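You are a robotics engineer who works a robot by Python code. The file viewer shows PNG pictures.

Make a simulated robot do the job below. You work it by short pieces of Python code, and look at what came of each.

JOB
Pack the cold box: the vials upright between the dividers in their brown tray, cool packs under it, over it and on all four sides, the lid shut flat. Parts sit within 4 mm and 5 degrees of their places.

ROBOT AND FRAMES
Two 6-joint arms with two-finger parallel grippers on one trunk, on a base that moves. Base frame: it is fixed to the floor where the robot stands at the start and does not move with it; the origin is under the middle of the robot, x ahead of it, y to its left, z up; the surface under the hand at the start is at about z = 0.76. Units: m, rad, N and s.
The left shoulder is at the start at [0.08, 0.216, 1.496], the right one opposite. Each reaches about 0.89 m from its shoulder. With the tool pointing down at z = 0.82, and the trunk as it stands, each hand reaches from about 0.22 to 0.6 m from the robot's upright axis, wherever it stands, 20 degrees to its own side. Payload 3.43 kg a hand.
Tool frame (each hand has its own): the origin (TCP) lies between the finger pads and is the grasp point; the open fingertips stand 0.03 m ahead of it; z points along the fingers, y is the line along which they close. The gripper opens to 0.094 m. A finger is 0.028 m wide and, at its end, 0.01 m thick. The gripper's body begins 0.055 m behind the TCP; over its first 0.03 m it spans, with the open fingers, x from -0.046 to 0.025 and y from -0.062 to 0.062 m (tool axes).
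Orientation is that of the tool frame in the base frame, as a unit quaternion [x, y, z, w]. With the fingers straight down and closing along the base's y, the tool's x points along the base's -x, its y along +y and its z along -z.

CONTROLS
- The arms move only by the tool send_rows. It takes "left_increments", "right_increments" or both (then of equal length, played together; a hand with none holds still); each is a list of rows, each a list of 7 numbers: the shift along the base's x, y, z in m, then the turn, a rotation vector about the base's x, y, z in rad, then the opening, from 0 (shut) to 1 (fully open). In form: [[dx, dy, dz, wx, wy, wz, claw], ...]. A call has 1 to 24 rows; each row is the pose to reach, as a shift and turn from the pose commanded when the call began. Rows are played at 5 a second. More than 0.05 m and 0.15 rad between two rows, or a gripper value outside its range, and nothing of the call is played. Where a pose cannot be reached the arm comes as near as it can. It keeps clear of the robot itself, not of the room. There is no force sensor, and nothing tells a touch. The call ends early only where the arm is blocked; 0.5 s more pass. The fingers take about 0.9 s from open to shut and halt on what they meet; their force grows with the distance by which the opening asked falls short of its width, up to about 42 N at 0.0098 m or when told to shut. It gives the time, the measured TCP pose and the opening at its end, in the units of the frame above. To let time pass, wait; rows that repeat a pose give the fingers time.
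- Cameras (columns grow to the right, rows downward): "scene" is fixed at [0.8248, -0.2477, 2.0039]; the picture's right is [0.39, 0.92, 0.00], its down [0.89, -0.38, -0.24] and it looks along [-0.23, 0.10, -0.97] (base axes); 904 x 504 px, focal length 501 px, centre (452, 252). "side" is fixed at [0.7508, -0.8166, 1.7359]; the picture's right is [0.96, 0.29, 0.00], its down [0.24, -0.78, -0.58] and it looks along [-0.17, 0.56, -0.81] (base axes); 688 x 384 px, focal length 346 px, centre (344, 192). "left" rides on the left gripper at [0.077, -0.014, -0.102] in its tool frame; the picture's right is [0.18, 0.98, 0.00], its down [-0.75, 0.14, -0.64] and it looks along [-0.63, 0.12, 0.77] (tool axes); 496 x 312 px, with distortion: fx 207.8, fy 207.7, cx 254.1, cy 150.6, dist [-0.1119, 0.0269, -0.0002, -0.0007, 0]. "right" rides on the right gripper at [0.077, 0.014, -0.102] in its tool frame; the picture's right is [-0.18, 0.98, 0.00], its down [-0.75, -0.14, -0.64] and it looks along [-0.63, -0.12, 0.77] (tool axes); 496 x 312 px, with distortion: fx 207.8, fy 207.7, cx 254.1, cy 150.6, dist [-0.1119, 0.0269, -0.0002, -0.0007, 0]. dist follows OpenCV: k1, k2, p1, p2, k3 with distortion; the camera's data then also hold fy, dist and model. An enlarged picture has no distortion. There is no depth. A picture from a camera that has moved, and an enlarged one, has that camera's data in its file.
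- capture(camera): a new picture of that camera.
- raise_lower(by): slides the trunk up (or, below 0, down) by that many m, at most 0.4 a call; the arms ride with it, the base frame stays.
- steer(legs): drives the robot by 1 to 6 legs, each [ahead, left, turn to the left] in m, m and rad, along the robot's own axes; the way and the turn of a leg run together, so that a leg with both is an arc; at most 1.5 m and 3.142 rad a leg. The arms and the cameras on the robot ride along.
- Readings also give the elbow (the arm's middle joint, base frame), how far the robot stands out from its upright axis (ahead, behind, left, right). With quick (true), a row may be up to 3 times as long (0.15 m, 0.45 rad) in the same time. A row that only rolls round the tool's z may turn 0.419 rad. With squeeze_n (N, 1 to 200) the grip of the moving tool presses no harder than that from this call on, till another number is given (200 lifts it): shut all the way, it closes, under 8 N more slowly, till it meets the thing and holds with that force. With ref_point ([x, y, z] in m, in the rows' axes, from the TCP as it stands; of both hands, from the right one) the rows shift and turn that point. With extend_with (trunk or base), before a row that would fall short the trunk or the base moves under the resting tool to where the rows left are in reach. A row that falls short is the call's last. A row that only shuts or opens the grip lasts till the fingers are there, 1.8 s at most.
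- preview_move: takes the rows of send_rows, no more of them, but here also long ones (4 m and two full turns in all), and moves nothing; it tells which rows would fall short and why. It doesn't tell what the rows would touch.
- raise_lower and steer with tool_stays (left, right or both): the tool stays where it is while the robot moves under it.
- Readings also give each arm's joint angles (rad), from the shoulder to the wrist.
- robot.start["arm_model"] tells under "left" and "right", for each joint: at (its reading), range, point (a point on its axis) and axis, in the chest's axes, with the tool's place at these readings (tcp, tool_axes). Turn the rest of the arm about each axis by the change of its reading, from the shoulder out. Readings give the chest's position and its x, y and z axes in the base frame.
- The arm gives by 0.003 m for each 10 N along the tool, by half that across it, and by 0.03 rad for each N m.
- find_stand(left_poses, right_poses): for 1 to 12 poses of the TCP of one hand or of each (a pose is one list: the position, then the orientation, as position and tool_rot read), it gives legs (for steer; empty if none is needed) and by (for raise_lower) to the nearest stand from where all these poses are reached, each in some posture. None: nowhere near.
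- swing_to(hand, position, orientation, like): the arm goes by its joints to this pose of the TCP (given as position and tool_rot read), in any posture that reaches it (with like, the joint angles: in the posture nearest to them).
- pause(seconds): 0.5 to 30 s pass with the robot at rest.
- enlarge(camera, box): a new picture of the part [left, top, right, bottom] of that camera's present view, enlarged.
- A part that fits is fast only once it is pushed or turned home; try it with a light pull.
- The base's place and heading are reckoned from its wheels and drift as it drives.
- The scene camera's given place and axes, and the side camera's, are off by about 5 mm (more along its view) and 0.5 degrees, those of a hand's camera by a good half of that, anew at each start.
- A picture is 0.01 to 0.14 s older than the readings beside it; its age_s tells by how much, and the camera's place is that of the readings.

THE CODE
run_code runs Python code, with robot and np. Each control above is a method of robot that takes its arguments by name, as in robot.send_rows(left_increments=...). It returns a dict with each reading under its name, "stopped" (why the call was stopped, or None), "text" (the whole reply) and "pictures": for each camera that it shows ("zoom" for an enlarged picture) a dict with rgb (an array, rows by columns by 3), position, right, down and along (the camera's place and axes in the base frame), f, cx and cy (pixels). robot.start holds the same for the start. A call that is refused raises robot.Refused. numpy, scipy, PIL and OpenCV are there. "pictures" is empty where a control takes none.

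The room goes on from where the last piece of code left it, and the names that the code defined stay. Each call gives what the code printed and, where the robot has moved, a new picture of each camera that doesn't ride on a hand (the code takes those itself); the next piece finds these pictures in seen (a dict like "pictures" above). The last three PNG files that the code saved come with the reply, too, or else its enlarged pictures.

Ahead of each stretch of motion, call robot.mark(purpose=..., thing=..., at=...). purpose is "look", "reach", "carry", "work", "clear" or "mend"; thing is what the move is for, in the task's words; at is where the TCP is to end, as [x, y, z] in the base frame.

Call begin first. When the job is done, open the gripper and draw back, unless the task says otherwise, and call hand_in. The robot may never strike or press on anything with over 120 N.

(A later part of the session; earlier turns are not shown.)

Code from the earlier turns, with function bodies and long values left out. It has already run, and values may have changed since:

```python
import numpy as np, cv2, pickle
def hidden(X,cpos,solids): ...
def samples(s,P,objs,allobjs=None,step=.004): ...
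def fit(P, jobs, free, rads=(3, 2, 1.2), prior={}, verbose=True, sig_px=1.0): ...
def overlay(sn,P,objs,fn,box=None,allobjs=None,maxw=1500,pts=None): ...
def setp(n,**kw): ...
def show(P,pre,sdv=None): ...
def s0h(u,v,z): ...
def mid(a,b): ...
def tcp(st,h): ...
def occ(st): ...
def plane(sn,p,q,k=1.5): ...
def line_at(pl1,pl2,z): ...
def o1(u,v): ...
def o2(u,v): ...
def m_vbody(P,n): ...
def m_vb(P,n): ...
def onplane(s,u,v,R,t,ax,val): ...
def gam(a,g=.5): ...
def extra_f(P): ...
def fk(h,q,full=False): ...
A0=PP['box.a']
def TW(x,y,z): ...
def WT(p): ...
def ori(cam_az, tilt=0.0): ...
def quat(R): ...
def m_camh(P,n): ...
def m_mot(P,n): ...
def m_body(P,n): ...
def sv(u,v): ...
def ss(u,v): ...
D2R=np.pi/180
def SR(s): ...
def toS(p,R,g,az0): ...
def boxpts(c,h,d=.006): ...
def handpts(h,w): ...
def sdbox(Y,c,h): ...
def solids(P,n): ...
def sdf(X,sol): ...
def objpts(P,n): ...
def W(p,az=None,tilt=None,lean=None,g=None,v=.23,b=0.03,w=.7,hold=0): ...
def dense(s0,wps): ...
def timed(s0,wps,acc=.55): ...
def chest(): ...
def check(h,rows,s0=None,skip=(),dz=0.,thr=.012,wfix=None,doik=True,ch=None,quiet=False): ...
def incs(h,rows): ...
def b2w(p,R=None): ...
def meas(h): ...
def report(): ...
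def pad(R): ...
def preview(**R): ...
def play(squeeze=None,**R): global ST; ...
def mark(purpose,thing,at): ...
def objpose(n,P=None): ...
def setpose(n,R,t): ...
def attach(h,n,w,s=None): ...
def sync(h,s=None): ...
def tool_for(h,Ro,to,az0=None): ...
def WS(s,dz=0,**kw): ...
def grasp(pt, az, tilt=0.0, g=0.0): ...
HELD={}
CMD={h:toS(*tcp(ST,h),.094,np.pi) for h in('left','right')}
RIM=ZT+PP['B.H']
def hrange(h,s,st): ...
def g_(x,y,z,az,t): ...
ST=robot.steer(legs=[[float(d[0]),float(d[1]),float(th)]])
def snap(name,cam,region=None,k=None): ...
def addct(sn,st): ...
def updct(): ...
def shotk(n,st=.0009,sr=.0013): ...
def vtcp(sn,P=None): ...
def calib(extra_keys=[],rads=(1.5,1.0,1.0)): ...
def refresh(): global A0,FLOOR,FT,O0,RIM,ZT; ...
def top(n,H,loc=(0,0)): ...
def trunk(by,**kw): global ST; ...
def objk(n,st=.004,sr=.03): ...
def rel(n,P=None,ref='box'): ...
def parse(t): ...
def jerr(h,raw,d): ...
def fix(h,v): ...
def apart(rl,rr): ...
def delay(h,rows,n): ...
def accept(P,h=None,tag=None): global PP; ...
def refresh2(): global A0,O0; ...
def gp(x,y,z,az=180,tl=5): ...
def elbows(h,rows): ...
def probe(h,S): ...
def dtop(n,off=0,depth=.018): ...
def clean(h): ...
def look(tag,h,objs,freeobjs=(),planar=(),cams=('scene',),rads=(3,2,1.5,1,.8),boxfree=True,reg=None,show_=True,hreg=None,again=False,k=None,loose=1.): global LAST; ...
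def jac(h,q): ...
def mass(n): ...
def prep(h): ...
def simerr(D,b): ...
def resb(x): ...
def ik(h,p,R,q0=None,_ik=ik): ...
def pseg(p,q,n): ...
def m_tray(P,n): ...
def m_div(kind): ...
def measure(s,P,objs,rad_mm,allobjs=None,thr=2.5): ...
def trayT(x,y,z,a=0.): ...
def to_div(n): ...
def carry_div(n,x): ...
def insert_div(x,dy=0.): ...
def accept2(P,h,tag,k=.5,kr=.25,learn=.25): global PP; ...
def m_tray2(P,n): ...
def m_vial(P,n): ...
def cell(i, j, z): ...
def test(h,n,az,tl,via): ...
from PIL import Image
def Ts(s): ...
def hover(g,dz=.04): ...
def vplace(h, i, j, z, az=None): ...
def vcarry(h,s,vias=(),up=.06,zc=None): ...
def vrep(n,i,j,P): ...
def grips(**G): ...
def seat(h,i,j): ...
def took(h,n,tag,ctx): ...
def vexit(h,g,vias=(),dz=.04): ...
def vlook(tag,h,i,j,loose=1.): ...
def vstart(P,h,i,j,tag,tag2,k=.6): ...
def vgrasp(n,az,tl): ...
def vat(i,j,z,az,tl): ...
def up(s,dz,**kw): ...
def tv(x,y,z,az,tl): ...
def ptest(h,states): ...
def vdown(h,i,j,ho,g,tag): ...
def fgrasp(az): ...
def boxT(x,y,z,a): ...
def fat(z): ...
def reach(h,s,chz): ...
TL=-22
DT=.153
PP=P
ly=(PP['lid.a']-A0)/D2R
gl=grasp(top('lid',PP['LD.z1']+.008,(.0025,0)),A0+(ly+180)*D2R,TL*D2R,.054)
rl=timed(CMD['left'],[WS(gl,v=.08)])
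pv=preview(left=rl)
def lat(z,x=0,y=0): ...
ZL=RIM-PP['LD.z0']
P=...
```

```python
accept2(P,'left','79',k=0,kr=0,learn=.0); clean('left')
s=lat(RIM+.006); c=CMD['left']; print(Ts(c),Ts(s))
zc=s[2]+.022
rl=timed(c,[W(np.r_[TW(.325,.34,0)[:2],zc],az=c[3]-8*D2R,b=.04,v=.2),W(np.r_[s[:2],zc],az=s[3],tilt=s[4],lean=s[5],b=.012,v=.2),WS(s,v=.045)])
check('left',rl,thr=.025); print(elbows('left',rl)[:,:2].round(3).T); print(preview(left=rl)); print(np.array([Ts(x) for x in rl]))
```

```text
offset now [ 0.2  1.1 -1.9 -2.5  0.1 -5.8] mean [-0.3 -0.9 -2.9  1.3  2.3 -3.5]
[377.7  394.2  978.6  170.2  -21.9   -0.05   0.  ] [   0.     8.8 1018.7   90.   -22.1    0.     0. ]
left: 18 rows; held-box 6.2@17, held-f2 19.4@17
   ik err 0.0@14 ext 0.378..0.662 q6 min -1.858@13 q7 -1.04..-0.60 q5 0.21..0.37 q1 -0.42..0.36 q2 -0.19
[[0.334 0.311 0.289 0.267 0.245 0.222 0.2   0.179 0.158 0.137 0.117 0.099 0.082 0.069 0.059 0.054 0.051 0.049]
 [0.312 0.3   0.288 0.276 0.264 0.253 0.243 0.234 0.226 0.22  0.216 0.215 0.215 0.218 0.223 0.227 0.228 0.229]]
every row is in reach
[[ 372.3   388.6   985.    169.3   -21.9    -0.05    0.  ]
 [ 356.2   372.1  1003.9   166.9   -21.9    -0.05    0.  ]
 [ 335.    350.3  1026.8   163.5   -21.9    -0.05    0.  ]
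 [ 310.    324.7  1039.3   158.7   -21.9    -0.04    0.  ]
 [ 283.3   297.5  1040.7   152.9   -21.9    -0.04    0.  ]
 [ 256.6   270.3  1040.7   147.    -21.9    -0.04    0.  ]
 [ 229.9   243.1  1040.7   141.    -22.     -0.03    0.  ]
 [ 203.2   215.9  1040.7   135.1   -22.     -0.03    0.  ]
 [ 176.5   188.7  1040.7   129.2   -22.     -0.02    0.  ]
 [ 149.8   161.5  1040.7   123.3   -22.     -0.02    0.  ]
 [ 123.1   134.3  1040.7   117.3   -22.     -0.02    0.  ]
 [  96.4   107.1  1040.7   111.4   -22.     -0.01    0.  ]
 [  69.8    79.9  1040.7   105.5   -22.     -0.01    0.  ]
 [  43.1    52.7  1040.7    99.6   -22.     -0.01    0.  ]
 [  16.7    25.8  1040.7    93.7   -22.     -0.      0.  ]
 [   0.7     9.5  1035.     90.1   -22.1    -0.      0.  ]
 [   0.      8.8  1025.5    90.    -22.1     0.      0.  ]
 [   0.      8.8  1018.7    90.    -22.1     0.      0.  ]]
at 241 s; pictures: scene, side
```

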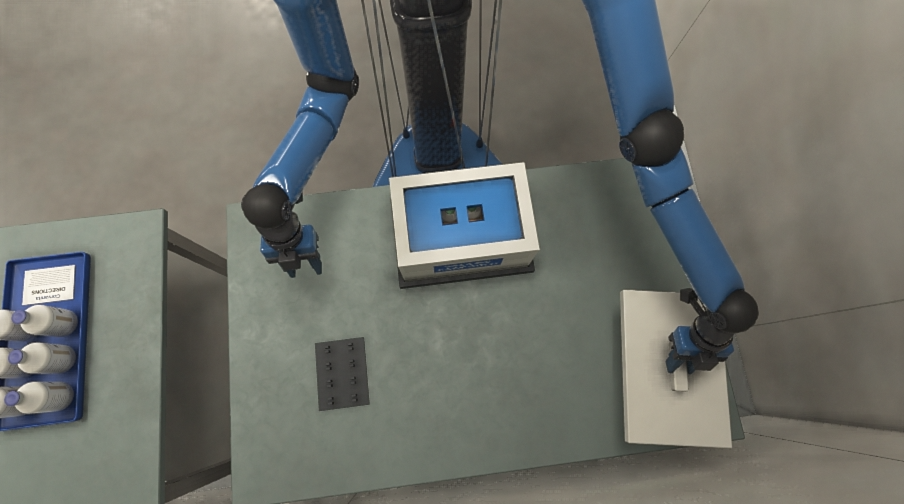

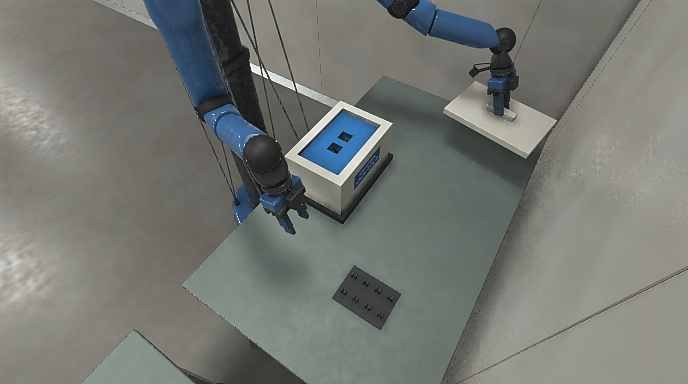

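```python
play(left=rl)
LREG={'scene':(372,150,552,295),'side':(275,85,405,230)}
P=look('80','left',['box','lid'],freeobjs=['lid'],cams=('scene','side'),reg=LREG,rads=(5,3,2,1.5,1,.8),boxfree=False); rel('lid',P); print((objpose('lid',P)[1][2]-RIM)*1000)
```

```text
left T [-0.0017  0.0108  1.0188] az 89.8 tilt -22.1 w 0.0269 | read-cmd mm/mrad [-1.1  2.4  0.1 -3.1 -1.1 -5. ]
right T [ 0.0922 -0.3415  1.0157] az 180.0 tilt -14.7 w 0.0428 | read-cmd mm/mrad [ 1.5 -2.1 -1.3 -0.5  4.6  0. ]
t 244.9 chest z 1.4846 stopped: None
l80/lid:70:0.05 s80_/box:118:0.06 s80_/lid:140:0.08 d80_/box:142:0.18 d80_/lid:126:0.09
vision-cmd [-1.3  1.6  0.3 -2.6  0.6 -5.6] shot [ 0.1  0.6 -0.3 -0.1 -0.3 -0.2]
in-hand change (sigmas) [-0.   0.6 -0.   1.3 -0.1 -0.3]
lid in box mm [ -1.2   1.2 188.7] yaw,pitch,roll deg [-90.06  -0.02   0.07]
6.396747149265414
at 245 s; pictures: scene, side, o1.png, o2.png, o3.png
```

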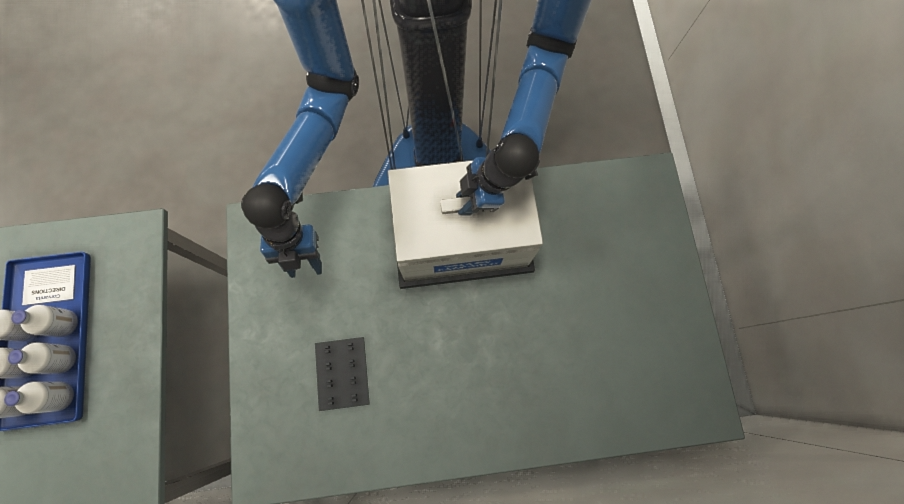

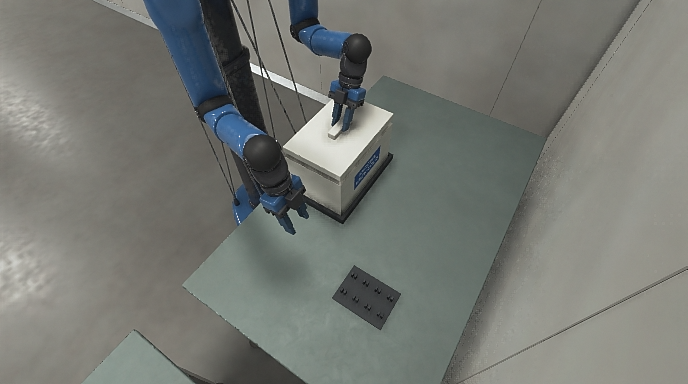

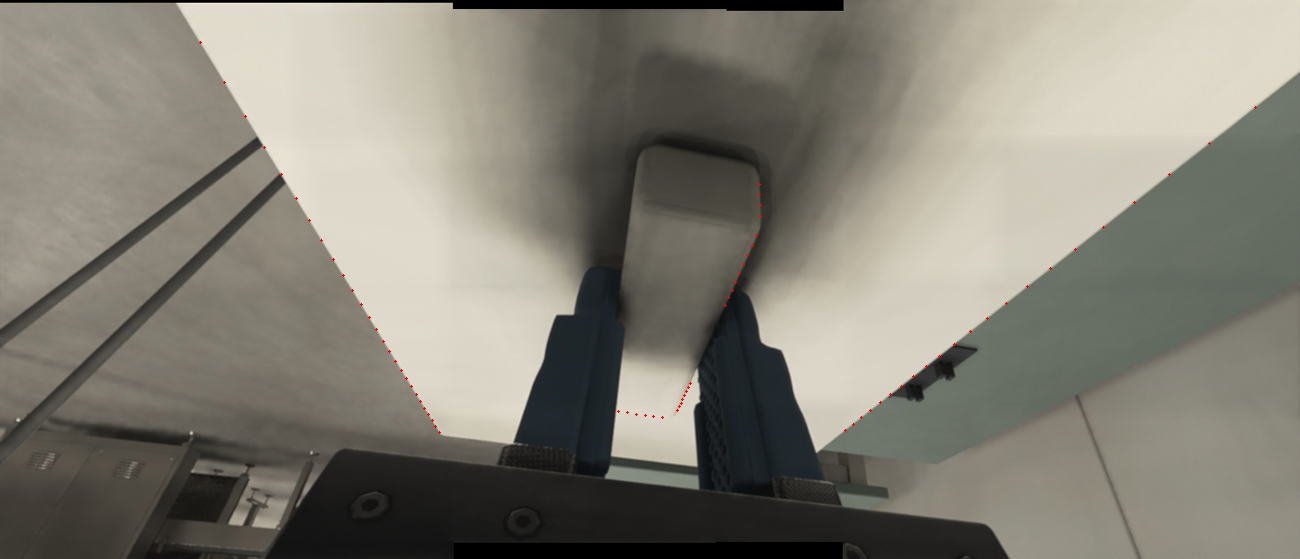

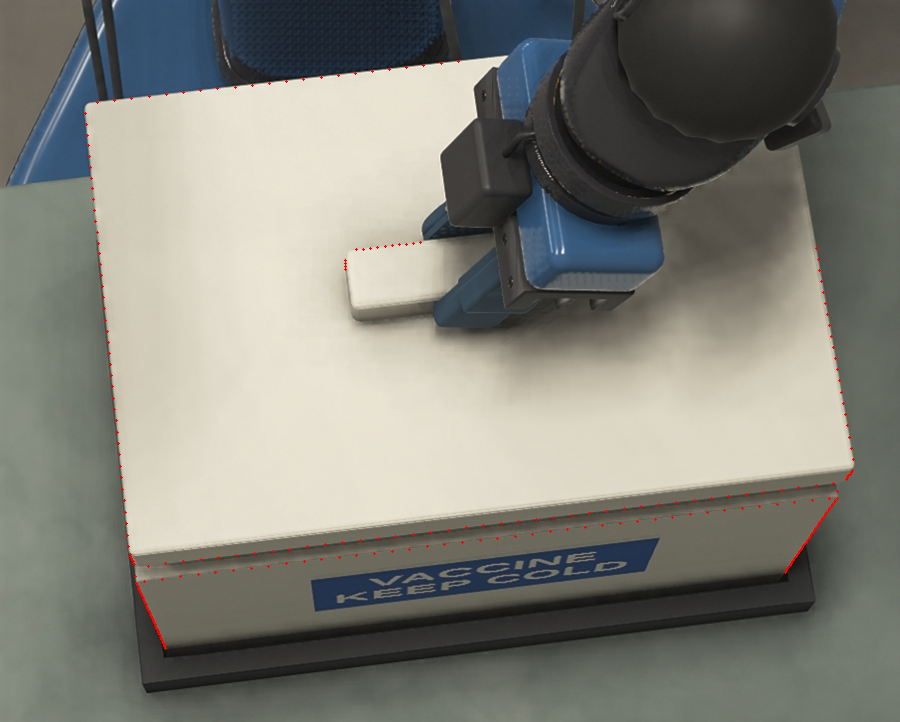

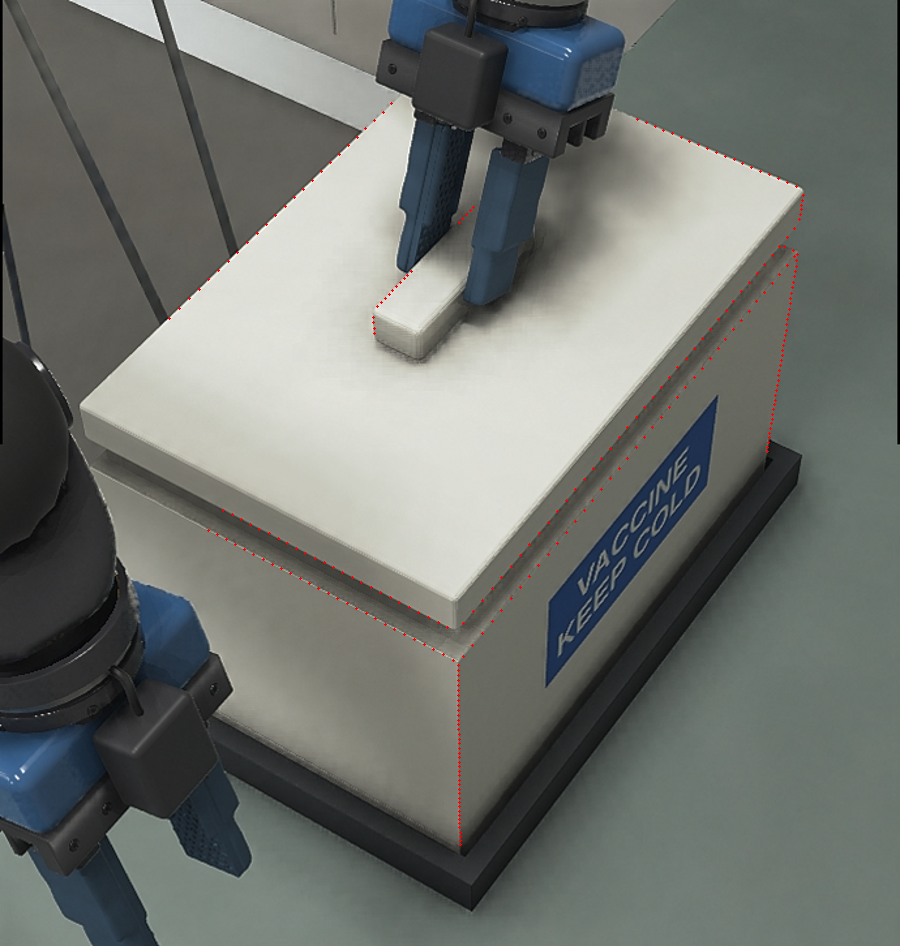

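```python
accept2(P,'left','80',k=.65,kr=.4)
s1=lat(RIM+.004); s2=lat(ZL); print(Ts(CMD['left']),Ts(s1),Ts(s2))
rl=np.array([s1,s1*.8+s2*.2,s1*.5+s2*.5,s1*.2+s2*.8,s2])
pv=preview(left=rl); assert pv=='every row is in reach',pv
play(left=rl)
P=look('81','left',['box','lid'],freeobjs=['lid'],cams=('scene','side'),reg=LREG,rads=(5,3,2,1.5,1,.8),boxfree=True,loose=2); rel('lid',P); print((objpose('lid',P)[1][2]-ZL)*1000)
```

```text
offset now [-1.5  0.7 -2.6 -1.2  2.9 -9.1] mean [-0.3 -0.9 -2.9  1.3  2.3 -3.5]
[  -1.1     9.6  1018.9    89.9   -22.     -0.13    0.  ] [  -0.4     8.8  1016.6    89.9   -22.     -0.25    0.  ] [  -0.4     8.8  1001.5    89.9   -22.     -0.25    0.  ]
left T [-0.0003  0.0091  1.0021] az 89.8 tilt -22.1 w 0.0269 | read-cmd mm/mrad [ 0.2  0.2  0.6 -2.1 -2.  -0.7]
right T [ 0.0923 -0.3417  1.0157] az 180.0 tilt -14.7 w 0.0428 | read-cmd mm/mrad [ 1.5 -2.3 -1.3 -0.5  4.6  0. ]
t 246.4 chest z 1.4846 stopped: None
l81/lid:84:0.07 s81_/box:157:0.08 s81_/lid:141:0.08 d81_/box:144:0.08 d81_/lid:129:0.06
box shift [ 0.  -0.1] -0.02
vision-cmd [ 0.5  1.   1.1  0.5 -1.7  0.6] shot [ 0.   0.9 -0.5 -0.   0.   0. ]
in-hand change (sigmas) [-0.   0.4 -0.   0.7  0.  -0.2]
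lid in box mm [  0.1   1.  172.3] yaw,pitch,roll deg [-89.94  -0.04  -0.07]
1.1570349635219301
at 246 s; pictures: scene, side, o1.png, o2.png, o3.png
```

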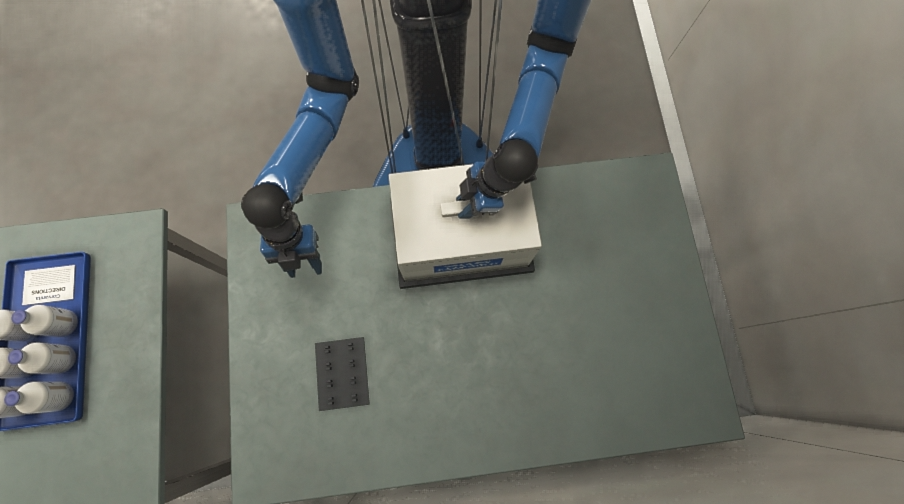

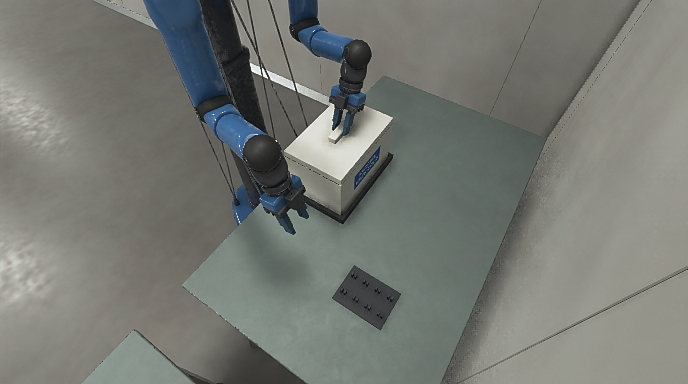

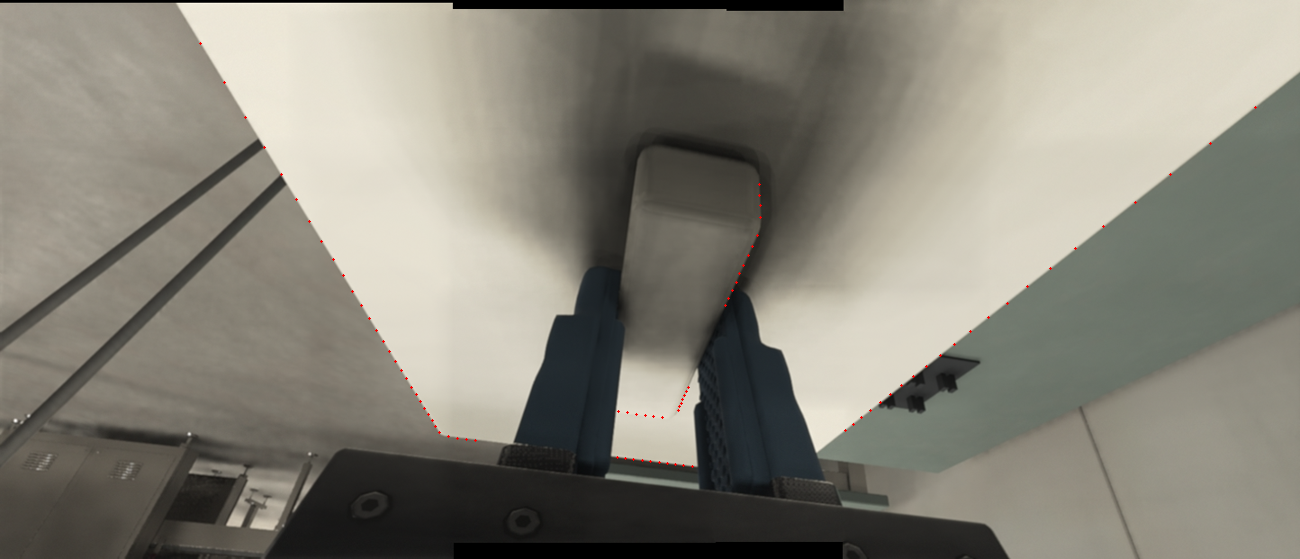

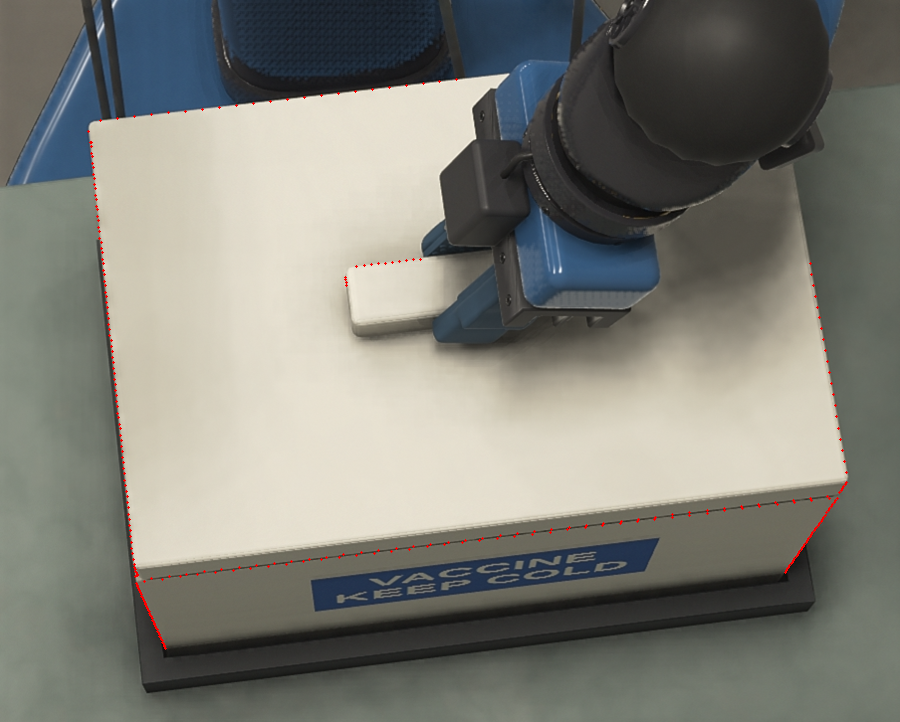

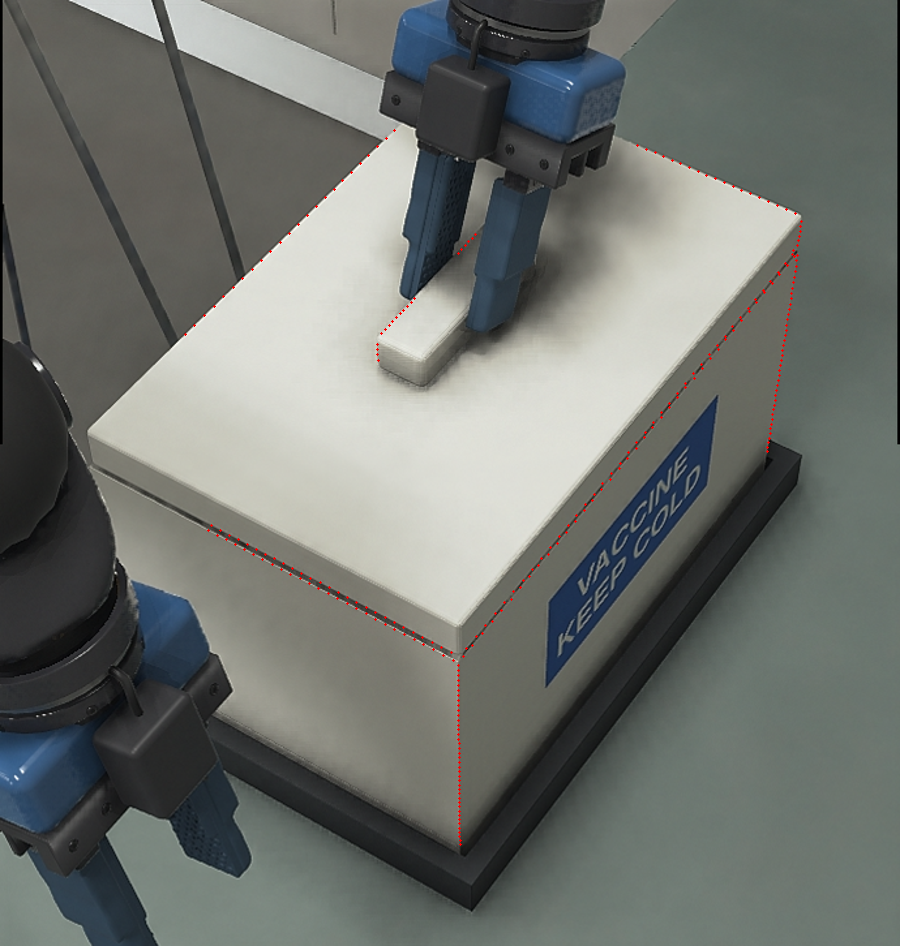

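```python
accept2(P,'left','81',k=.8,kr=.4)
s1=lat(ZL-.001); s2=lat(ZL-.0065); print(Ts(CMD['left']),Ts(s2))
rl=np.array([s1,(s1+s2)/2,s2])
pv=preview(left=rl); assert pv=='every row is in reach',pv
mark('work','lid',lat(ZL)[:3])
play(left=rl)
P=look('82','left',['box','lid'],freeobjs=['lid'],cams=('scene','side'),reg=LREG,rads=(5,3,2,1.5,1,.8),boxfree=True,loose=3); rel('lid',P); print((objpose('lid',P)[1][2]-ZL)*1000)
```

```text
offset now [-0.6  1.1 -1.6  0.8  0.8 -5.2] mean [-0.6 -0.5 -2.8  0.7  2.4 -4.9]
[  -0.1     9.6  1002.3    90.    -22.     -0.21    0.  ] [ -0.4    8.9  994.9   89.9  -22.1   -0.29   0.  ]
left T [-0.0002  0.0088  1.0019] az 89.9 tilt -22.1 w 0.0269 | read-cmd mm/mrad [ 0.2 -0.1  7.  -0.2 -0.1  4.7]
right T [ 0.0904 -0.3412  1.0188] az 180.1 tilt -14.9 w 0.0428 | read-cmd mm/mrad [-0.2 -1.4  1.8  1.2  0.9 -2.3]
t 247.2 chest z 1.4843 stopped: None
l82/lid:84:0.05 s82_/box:158:0.06 s82_/lid:141:0.08 d82_/box:145:0.09 d82_/lid:130:0.07
box shift [-0.  0.] -0.01
vision-cmd [ 0.1  0.8  7.4  1.2 -0.8  2.7] shot [-0.4  0.8 -0.6 -0.1 -0.2 -0.1]
in-hand change (sigmas) [-0.   0.3  0.   0.5 -0.  -0.2]
lid in box mm [ -0.3   0.6 172. ] yaw,pitch,roll deg [-89.98  -0.05  -0.17]
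0.8878588468284043
at 247 s; pictures: scene, side, o1.png, o2.png, o3.png
```

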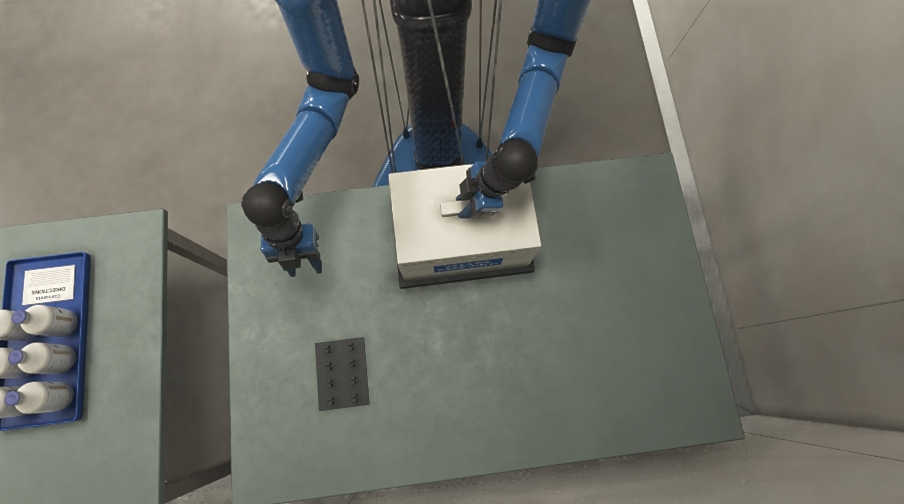

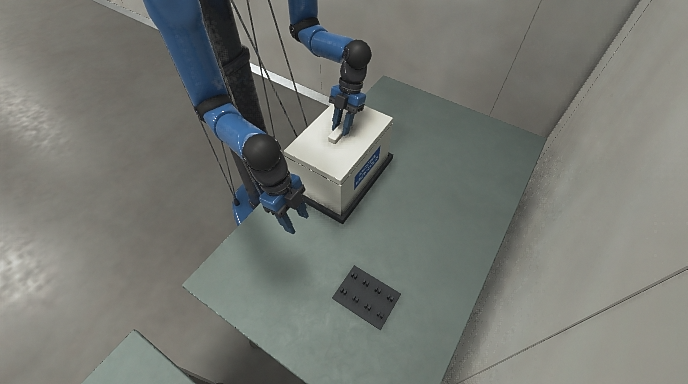

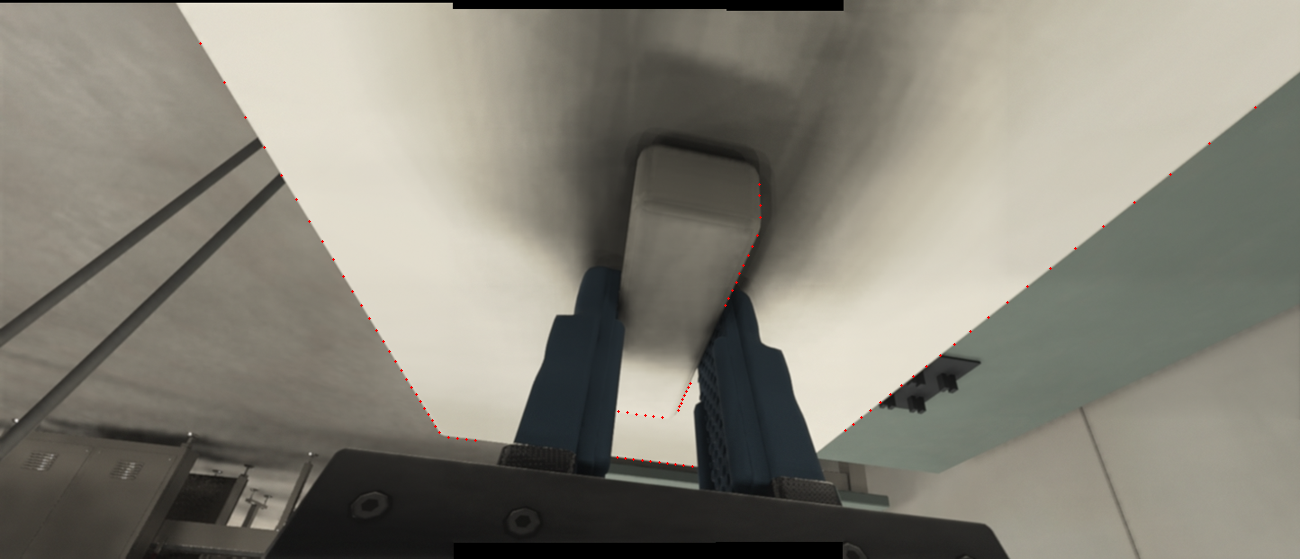

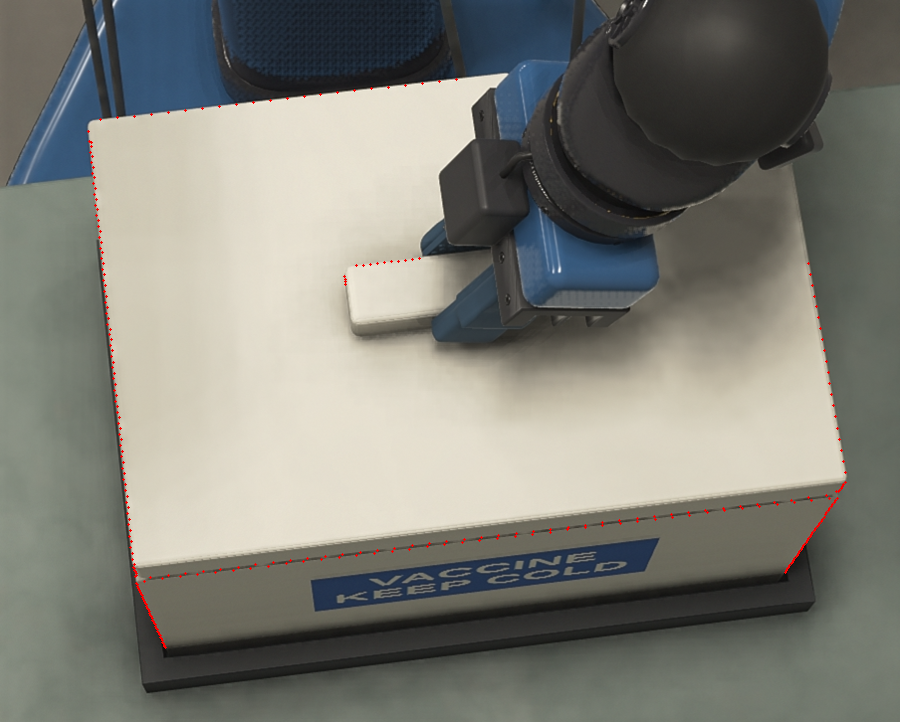

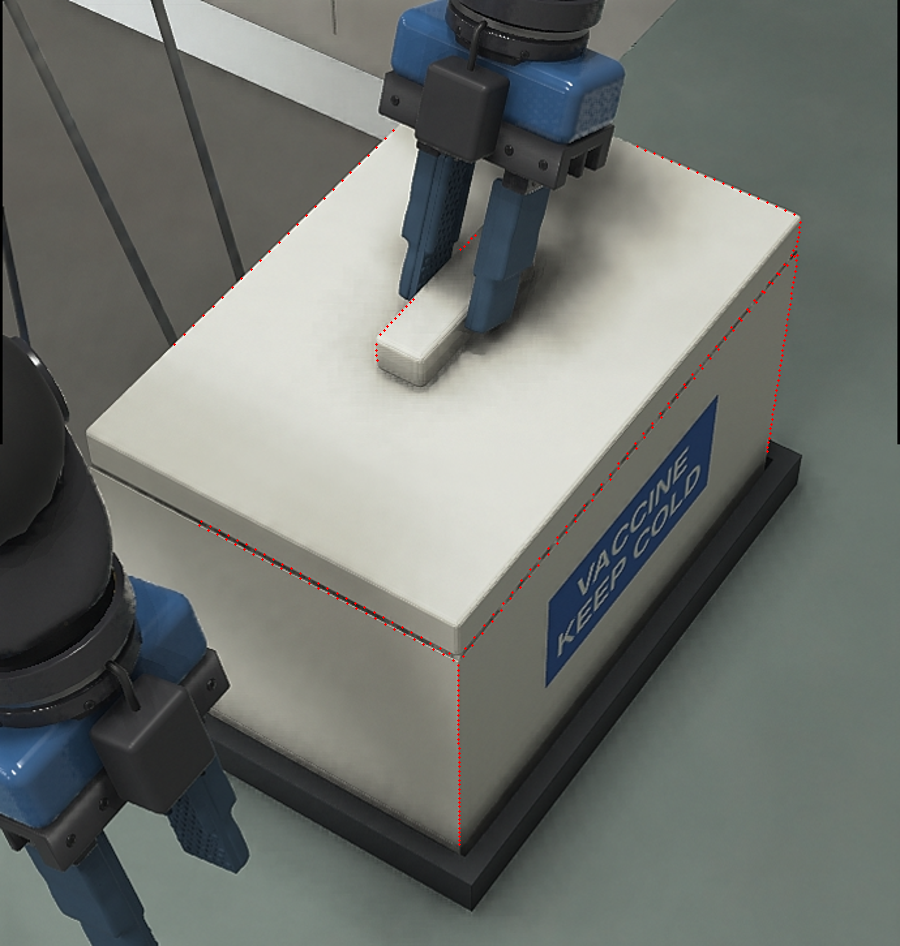

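```python
z=robot.enlarge(camera='side',box=[322,164,362,196])['pictures']['zoom']; Image.fromarray(z['rgb']).resize((z['rgb'].shape[1]*2,z['rgb'].shape[0]*2),Image.LANCZOS).save('z1.png')
z=robot.enlarge(camera='side',box=[365,108,405,140])['pictures']['zoom']; Image.fromarray(z['rgb']).resize((z['rgb'].shape[1]*2,z['rgb'].shape[0]*2),Image.LANCZOS).save('z2.png')
p=robot.capture(camera='right')['pictures']['right']; Image.fromarray(p['rgb']).resize((1240,780),Image.LANCZOS).save('z3.png')
```

```text
at 247 s; pictures: z1.png, z2.png, z3.png
```

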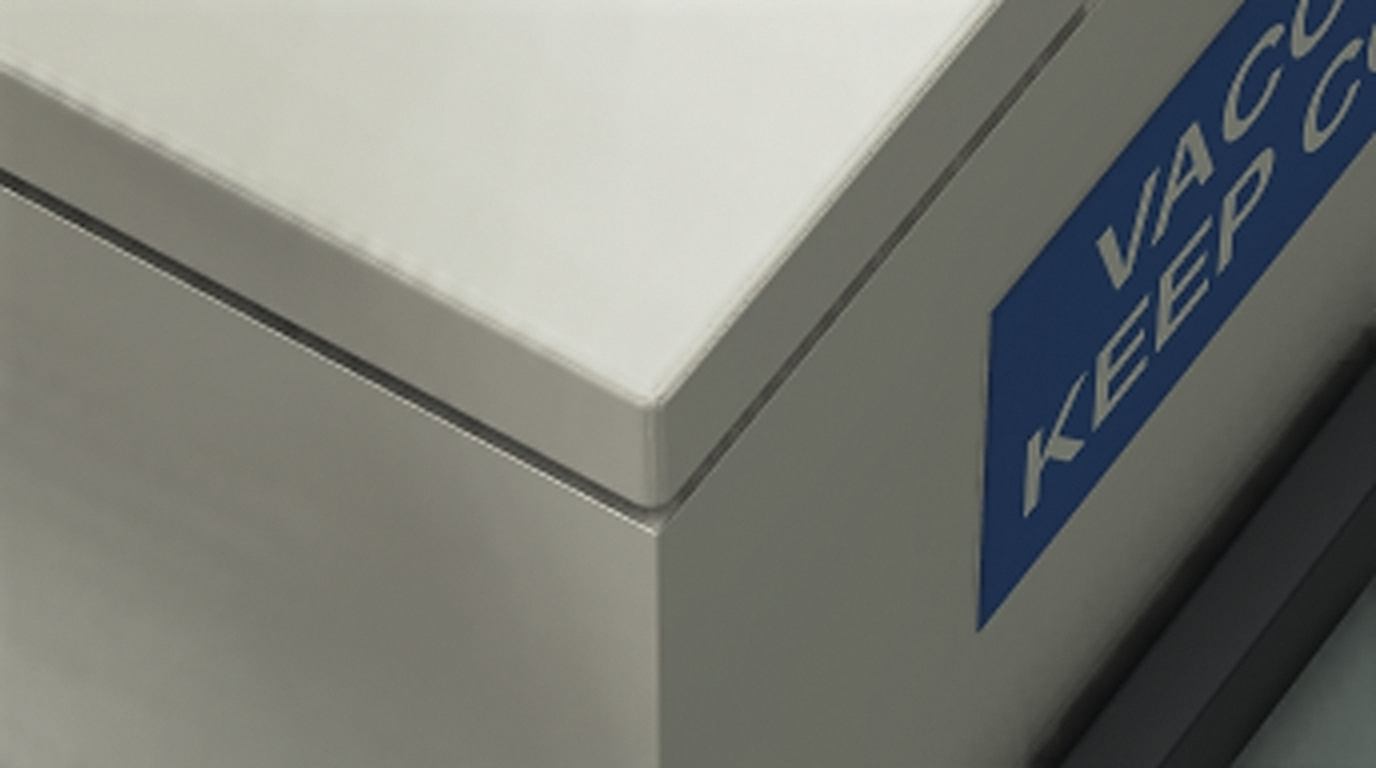

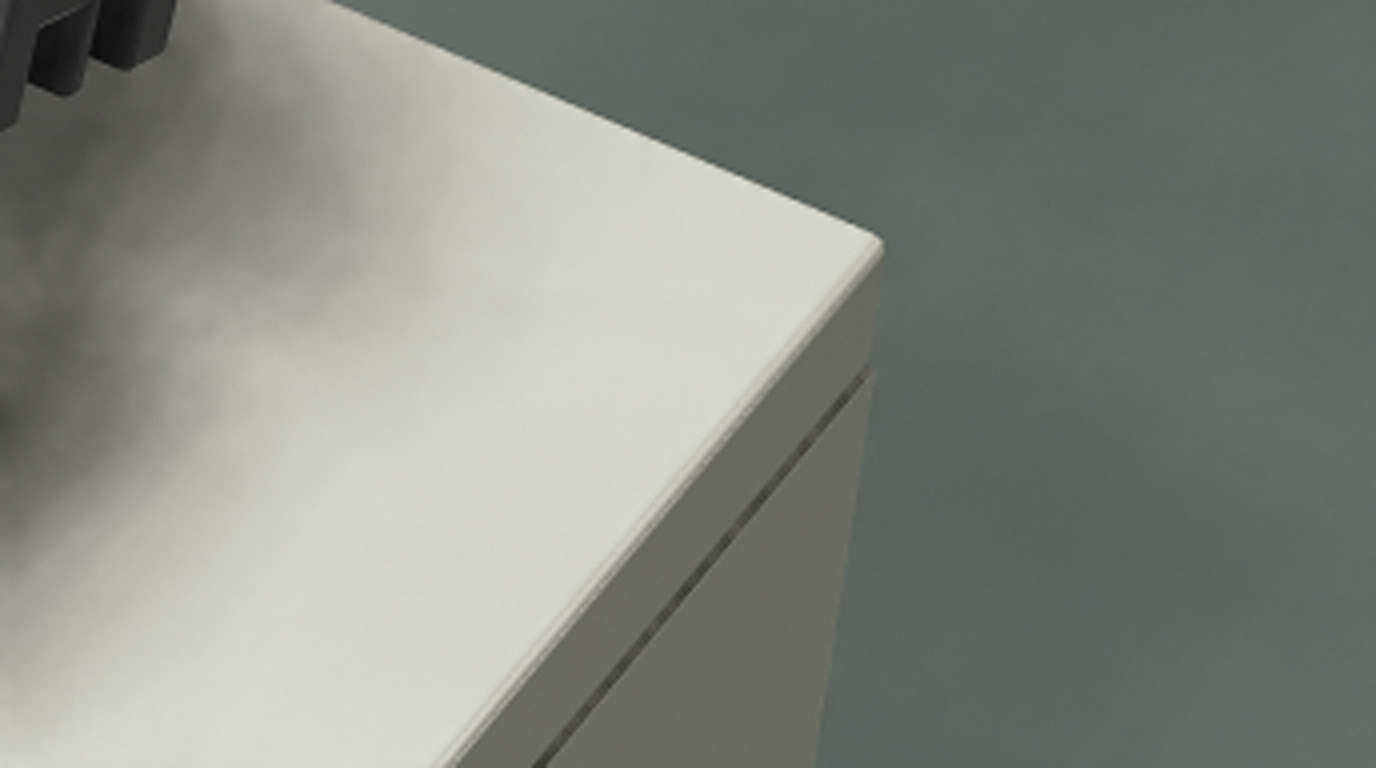

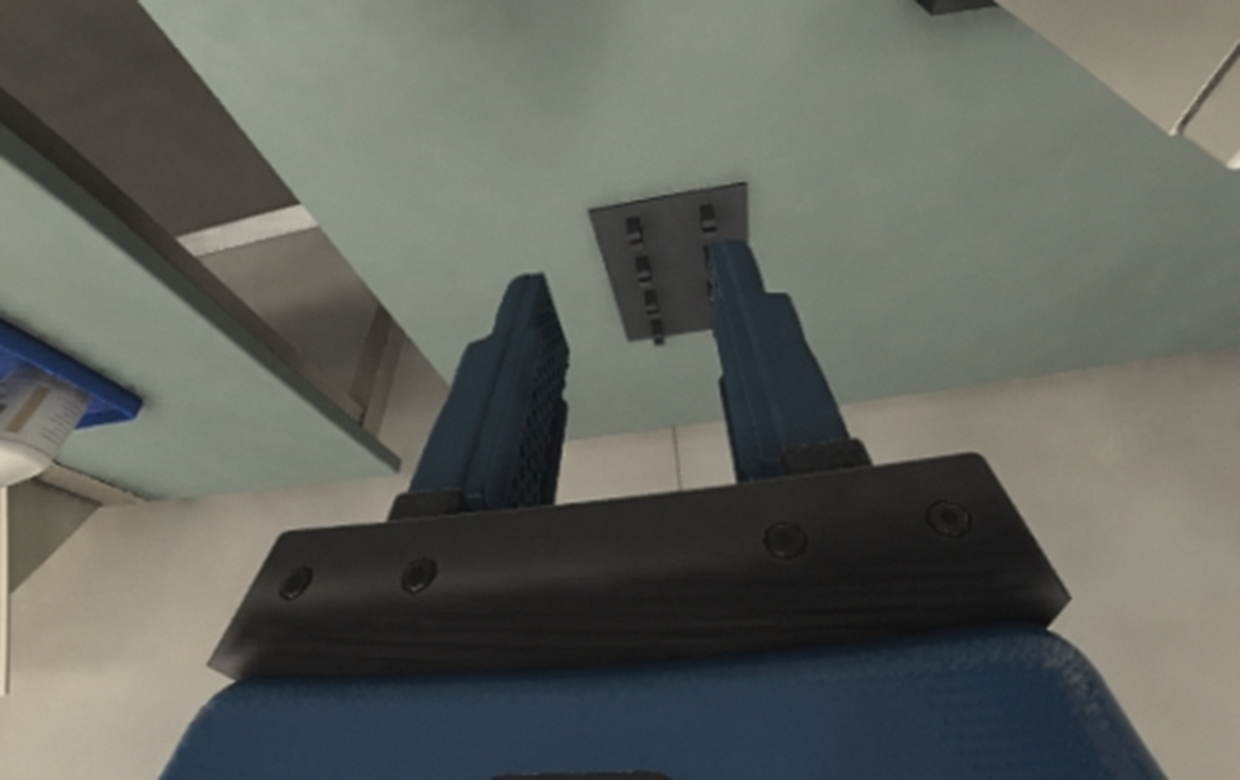

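```python
PP=P; refresh2()
c=CMD['left'].copy()
rl=np.array([up(c,-.004),up(c,.001),up(c,.0065)])
pv=preview(left=rl); assert pv=='every row is in reach',pv
play(left=rl)
c=CMD['left'].copy(); c[6]=.056
home=tv(.09,.32,1.04,130,-18); home[6]=.056
out=timed(c,[W(c[:3]+[0,0,.035],v=.15,b=.012),W(TW(.02,.10,1.065),az=A0+97*D2R,b=.04),WS(home)])
pv=preview(left=out); print(pv); assert pv=='every row is in reach'
mark('clear','lid',home[:3])
grips(left=.056)
HELD.pop('left'); refresh2()
check('left',out,thr=.02); print(elbows('left',out)[:,:2].round(3).T)
```

```text
left T [0.0002 0.0088 1.0019] az 89.9 tilt -22.1 w 0.0269 | read-cmd mm/mrad [ 0.6 -0.2  0.5 -0.2 -0.1  4.7]
right T [ 0.0932 -0.3421  1.0158] az 180.1 tilt -14.7 w 0.0428 | read-cmd mm/mrad [ 2.2 -2.9 -1.2  1.6  4.5  0.3]
t 248.2 chest z 1.4856 stopped: None
every row is in reach
left T [0.0003 0.0088 1.0017] az 89.9 tilt -22.1 w 0.0559 | read-cmd mm/mrad [ 0.7 -0.2  0.3 -0.2 -0.1  4.7]
right T [ 0.093  -0.3419  1.0162] az 180.1 tilt -14.7 w 0.0428 | read-cmd mm/mrad [ 2.  -2.7 -0.8  1.6  4.5  0.3]
t 248.9 chest z 1.4859 stopped: None
left: 10 rows; tip-lid 6.1@0, fing-lid 17.0@0
   ik err 0.0@4 ext 0.351..0.426 q6 min -1.999@5 q7 -1.26..-1.03 q5 0.33..0.41 q1 -0.42..0.52 q2 -0.20
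[[0.047 0.052 0.047 0.049 0.055 0.066 0.082 0.1   0.114 0.118]
 [0.23  0.227 0.223 0.218 0.214 0.213 0.216 0.225 0.234 0.238]]
at 249 s; pictures: scene, side
```

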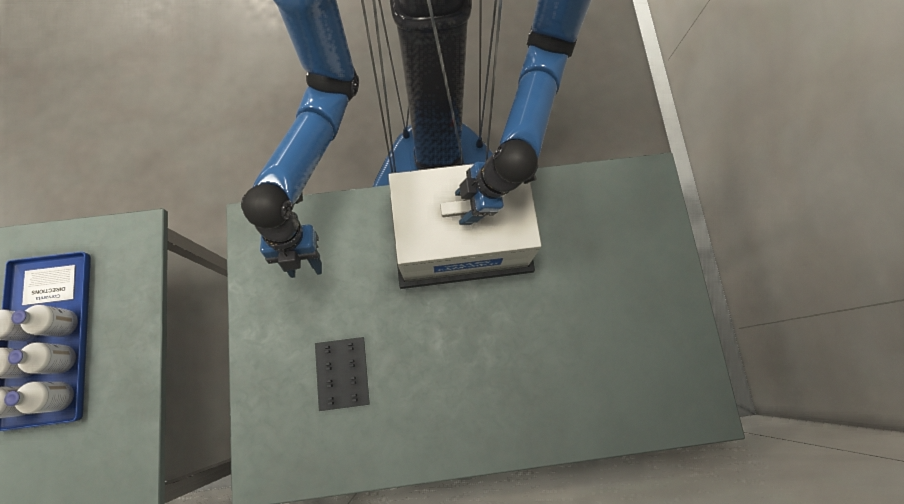

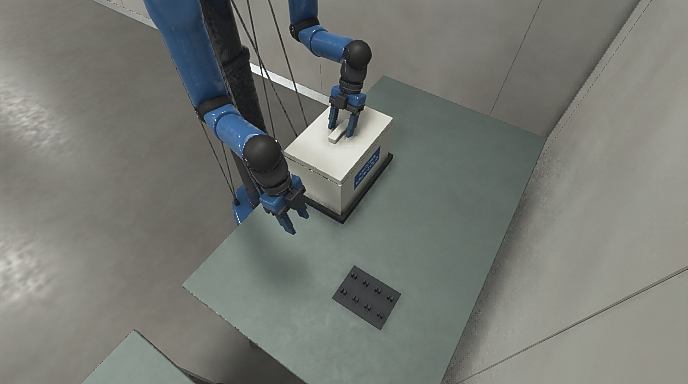

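```python
c=CMD['left'].copy()
home=tv(.09,.32,1.04,130,-18)
out=timed(c,[W(c[:3]+[0,0,.033],v=.15,b=.012),W(TW(.025,.10,1.05),az=A0+99*D2R,g=.07,b=.04),WS(home,g=.09)])
check('left',out,thr=.02)
rr=np.tile(CMD['right'],(len(out),1)); rr[:,6]=np.linspace(CMD['right'][6],.09,len(out))
pv=preview(left=out,right=rr); assert pv=='every row is in reach',pv
play(left=out,right=rr)
P=look('83',None,['box','lid'],freeobjs=['lid'],cams=('scene','side'),reg=LREG,boxfree=True); rel('lid',P); print((objpose('lid',P)[1][2]-ZL)*1000)
print('rack',np.round(WT(objpose('rack',P)[1])*1000,1))
```

```text
left: 10 rows; tip-lid 6.0@0, fing-lid 16.9@0
   ik err 0.0@8 ext 0.362..0.426 q6 min -1.971@6 q7 -1.25..-1.04 q5 0.33..0.39 q1 -0.42..0.52 q2 -0.20
left T [0.0917 0.318  1.0393] az 129.7 tilt -18.1 w 0.0929 | read-cmd mm/mrad [ 1.1 -2.3 -0.7 -5.7 -1.2 -2.5]
right T [ 0.0935 -0.3416  1.0154] az 180.0 tilt -14.8 w 0.0901 | read-cmd mm/mrad [ 2.6 -2.5 -1.6 -1.   3.2 -4.3]
t 251.7 chest z 1.486 stopped: None
s83_/box:157:0.06 s83_/lid:201:0.10 d83_/box:143:0.08 d83_/lid:175:0.08
box shift [ 0. -0.] -0.0
lid in box mm [ -0.1   0.6 172.1] yaw,pitch,roll deg [-89.97  -0.06  -0.17]
0.9391085131091881
rack [ 307.8 -330.1  759.2]
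at 252 s; pictures: scene, side, o1.png, o2.png
```

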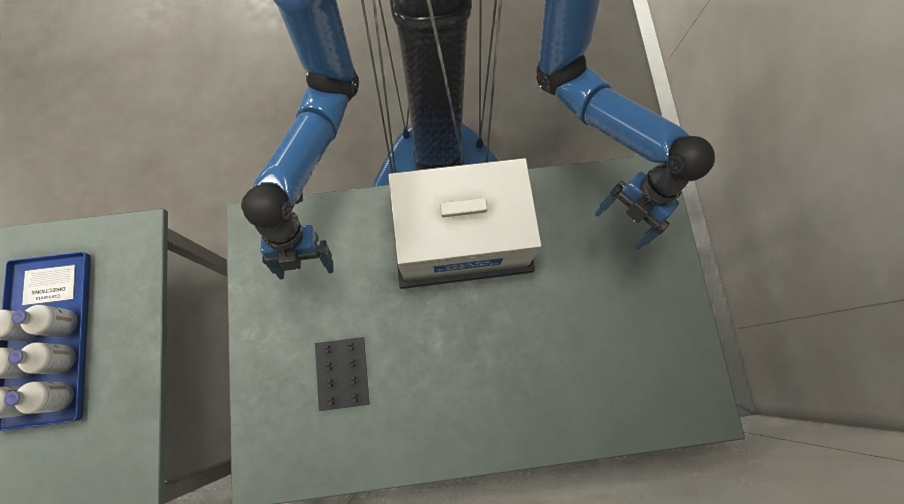

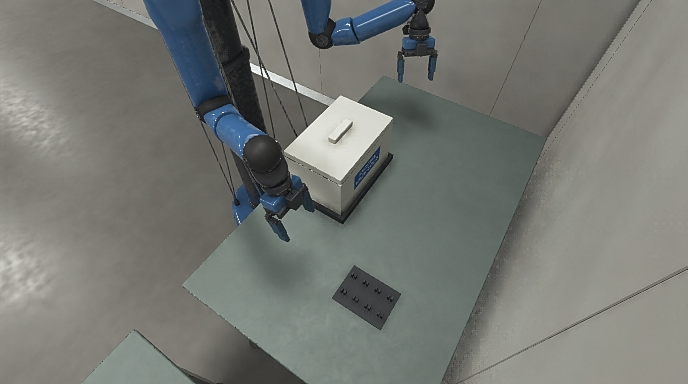

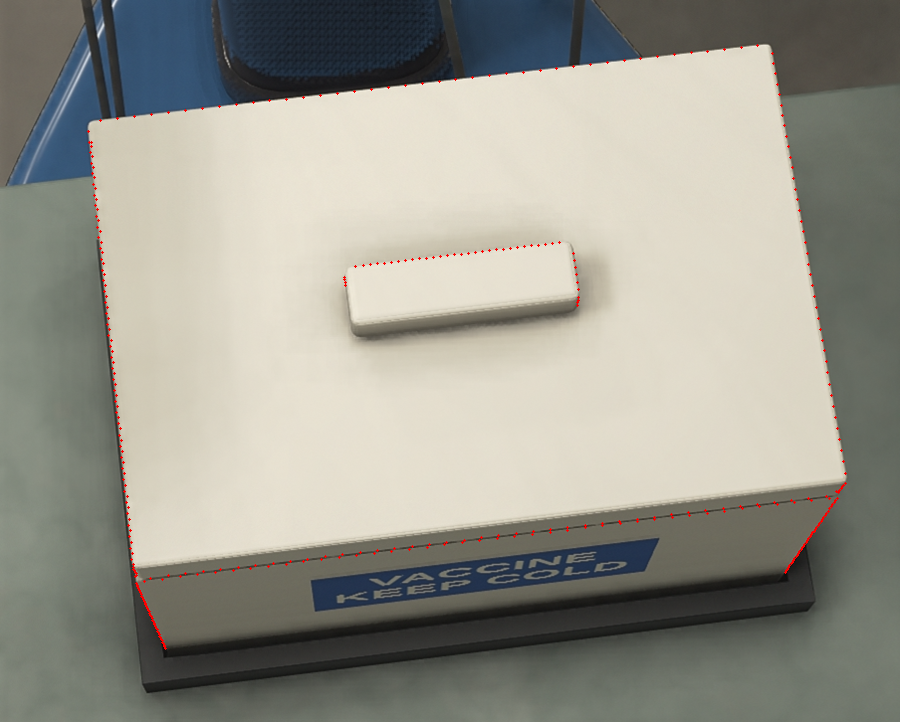

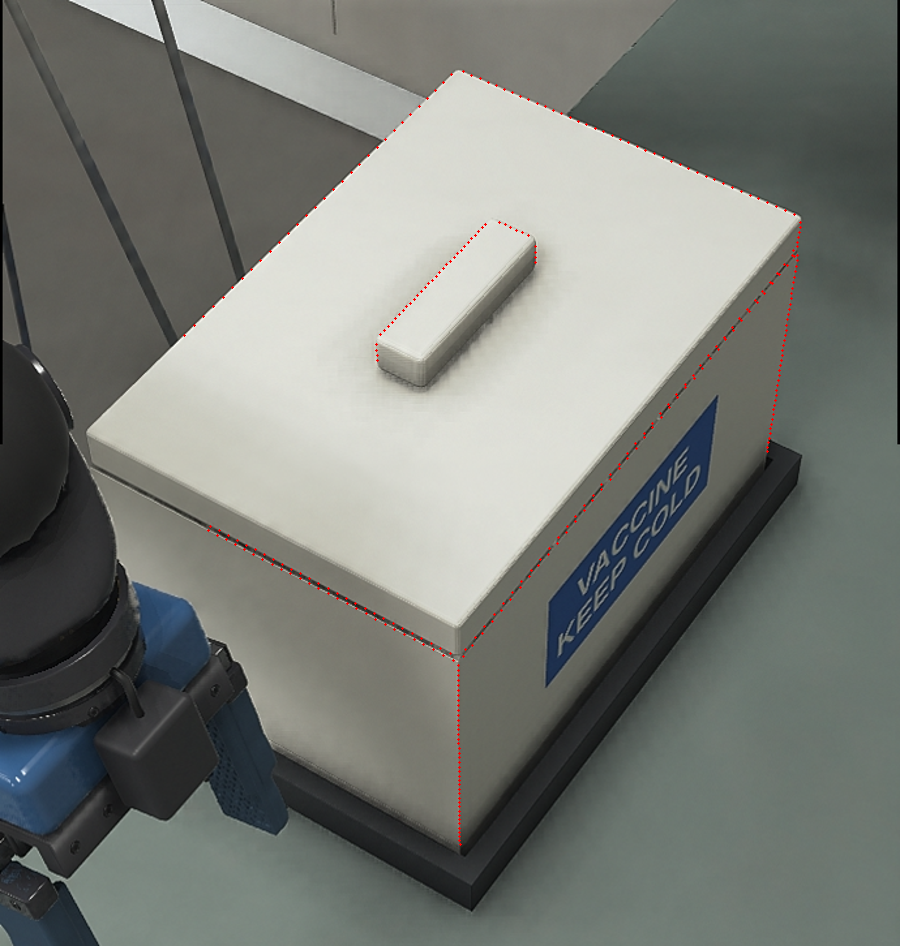

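Request:
hand_in()

```text
Handed in.
```

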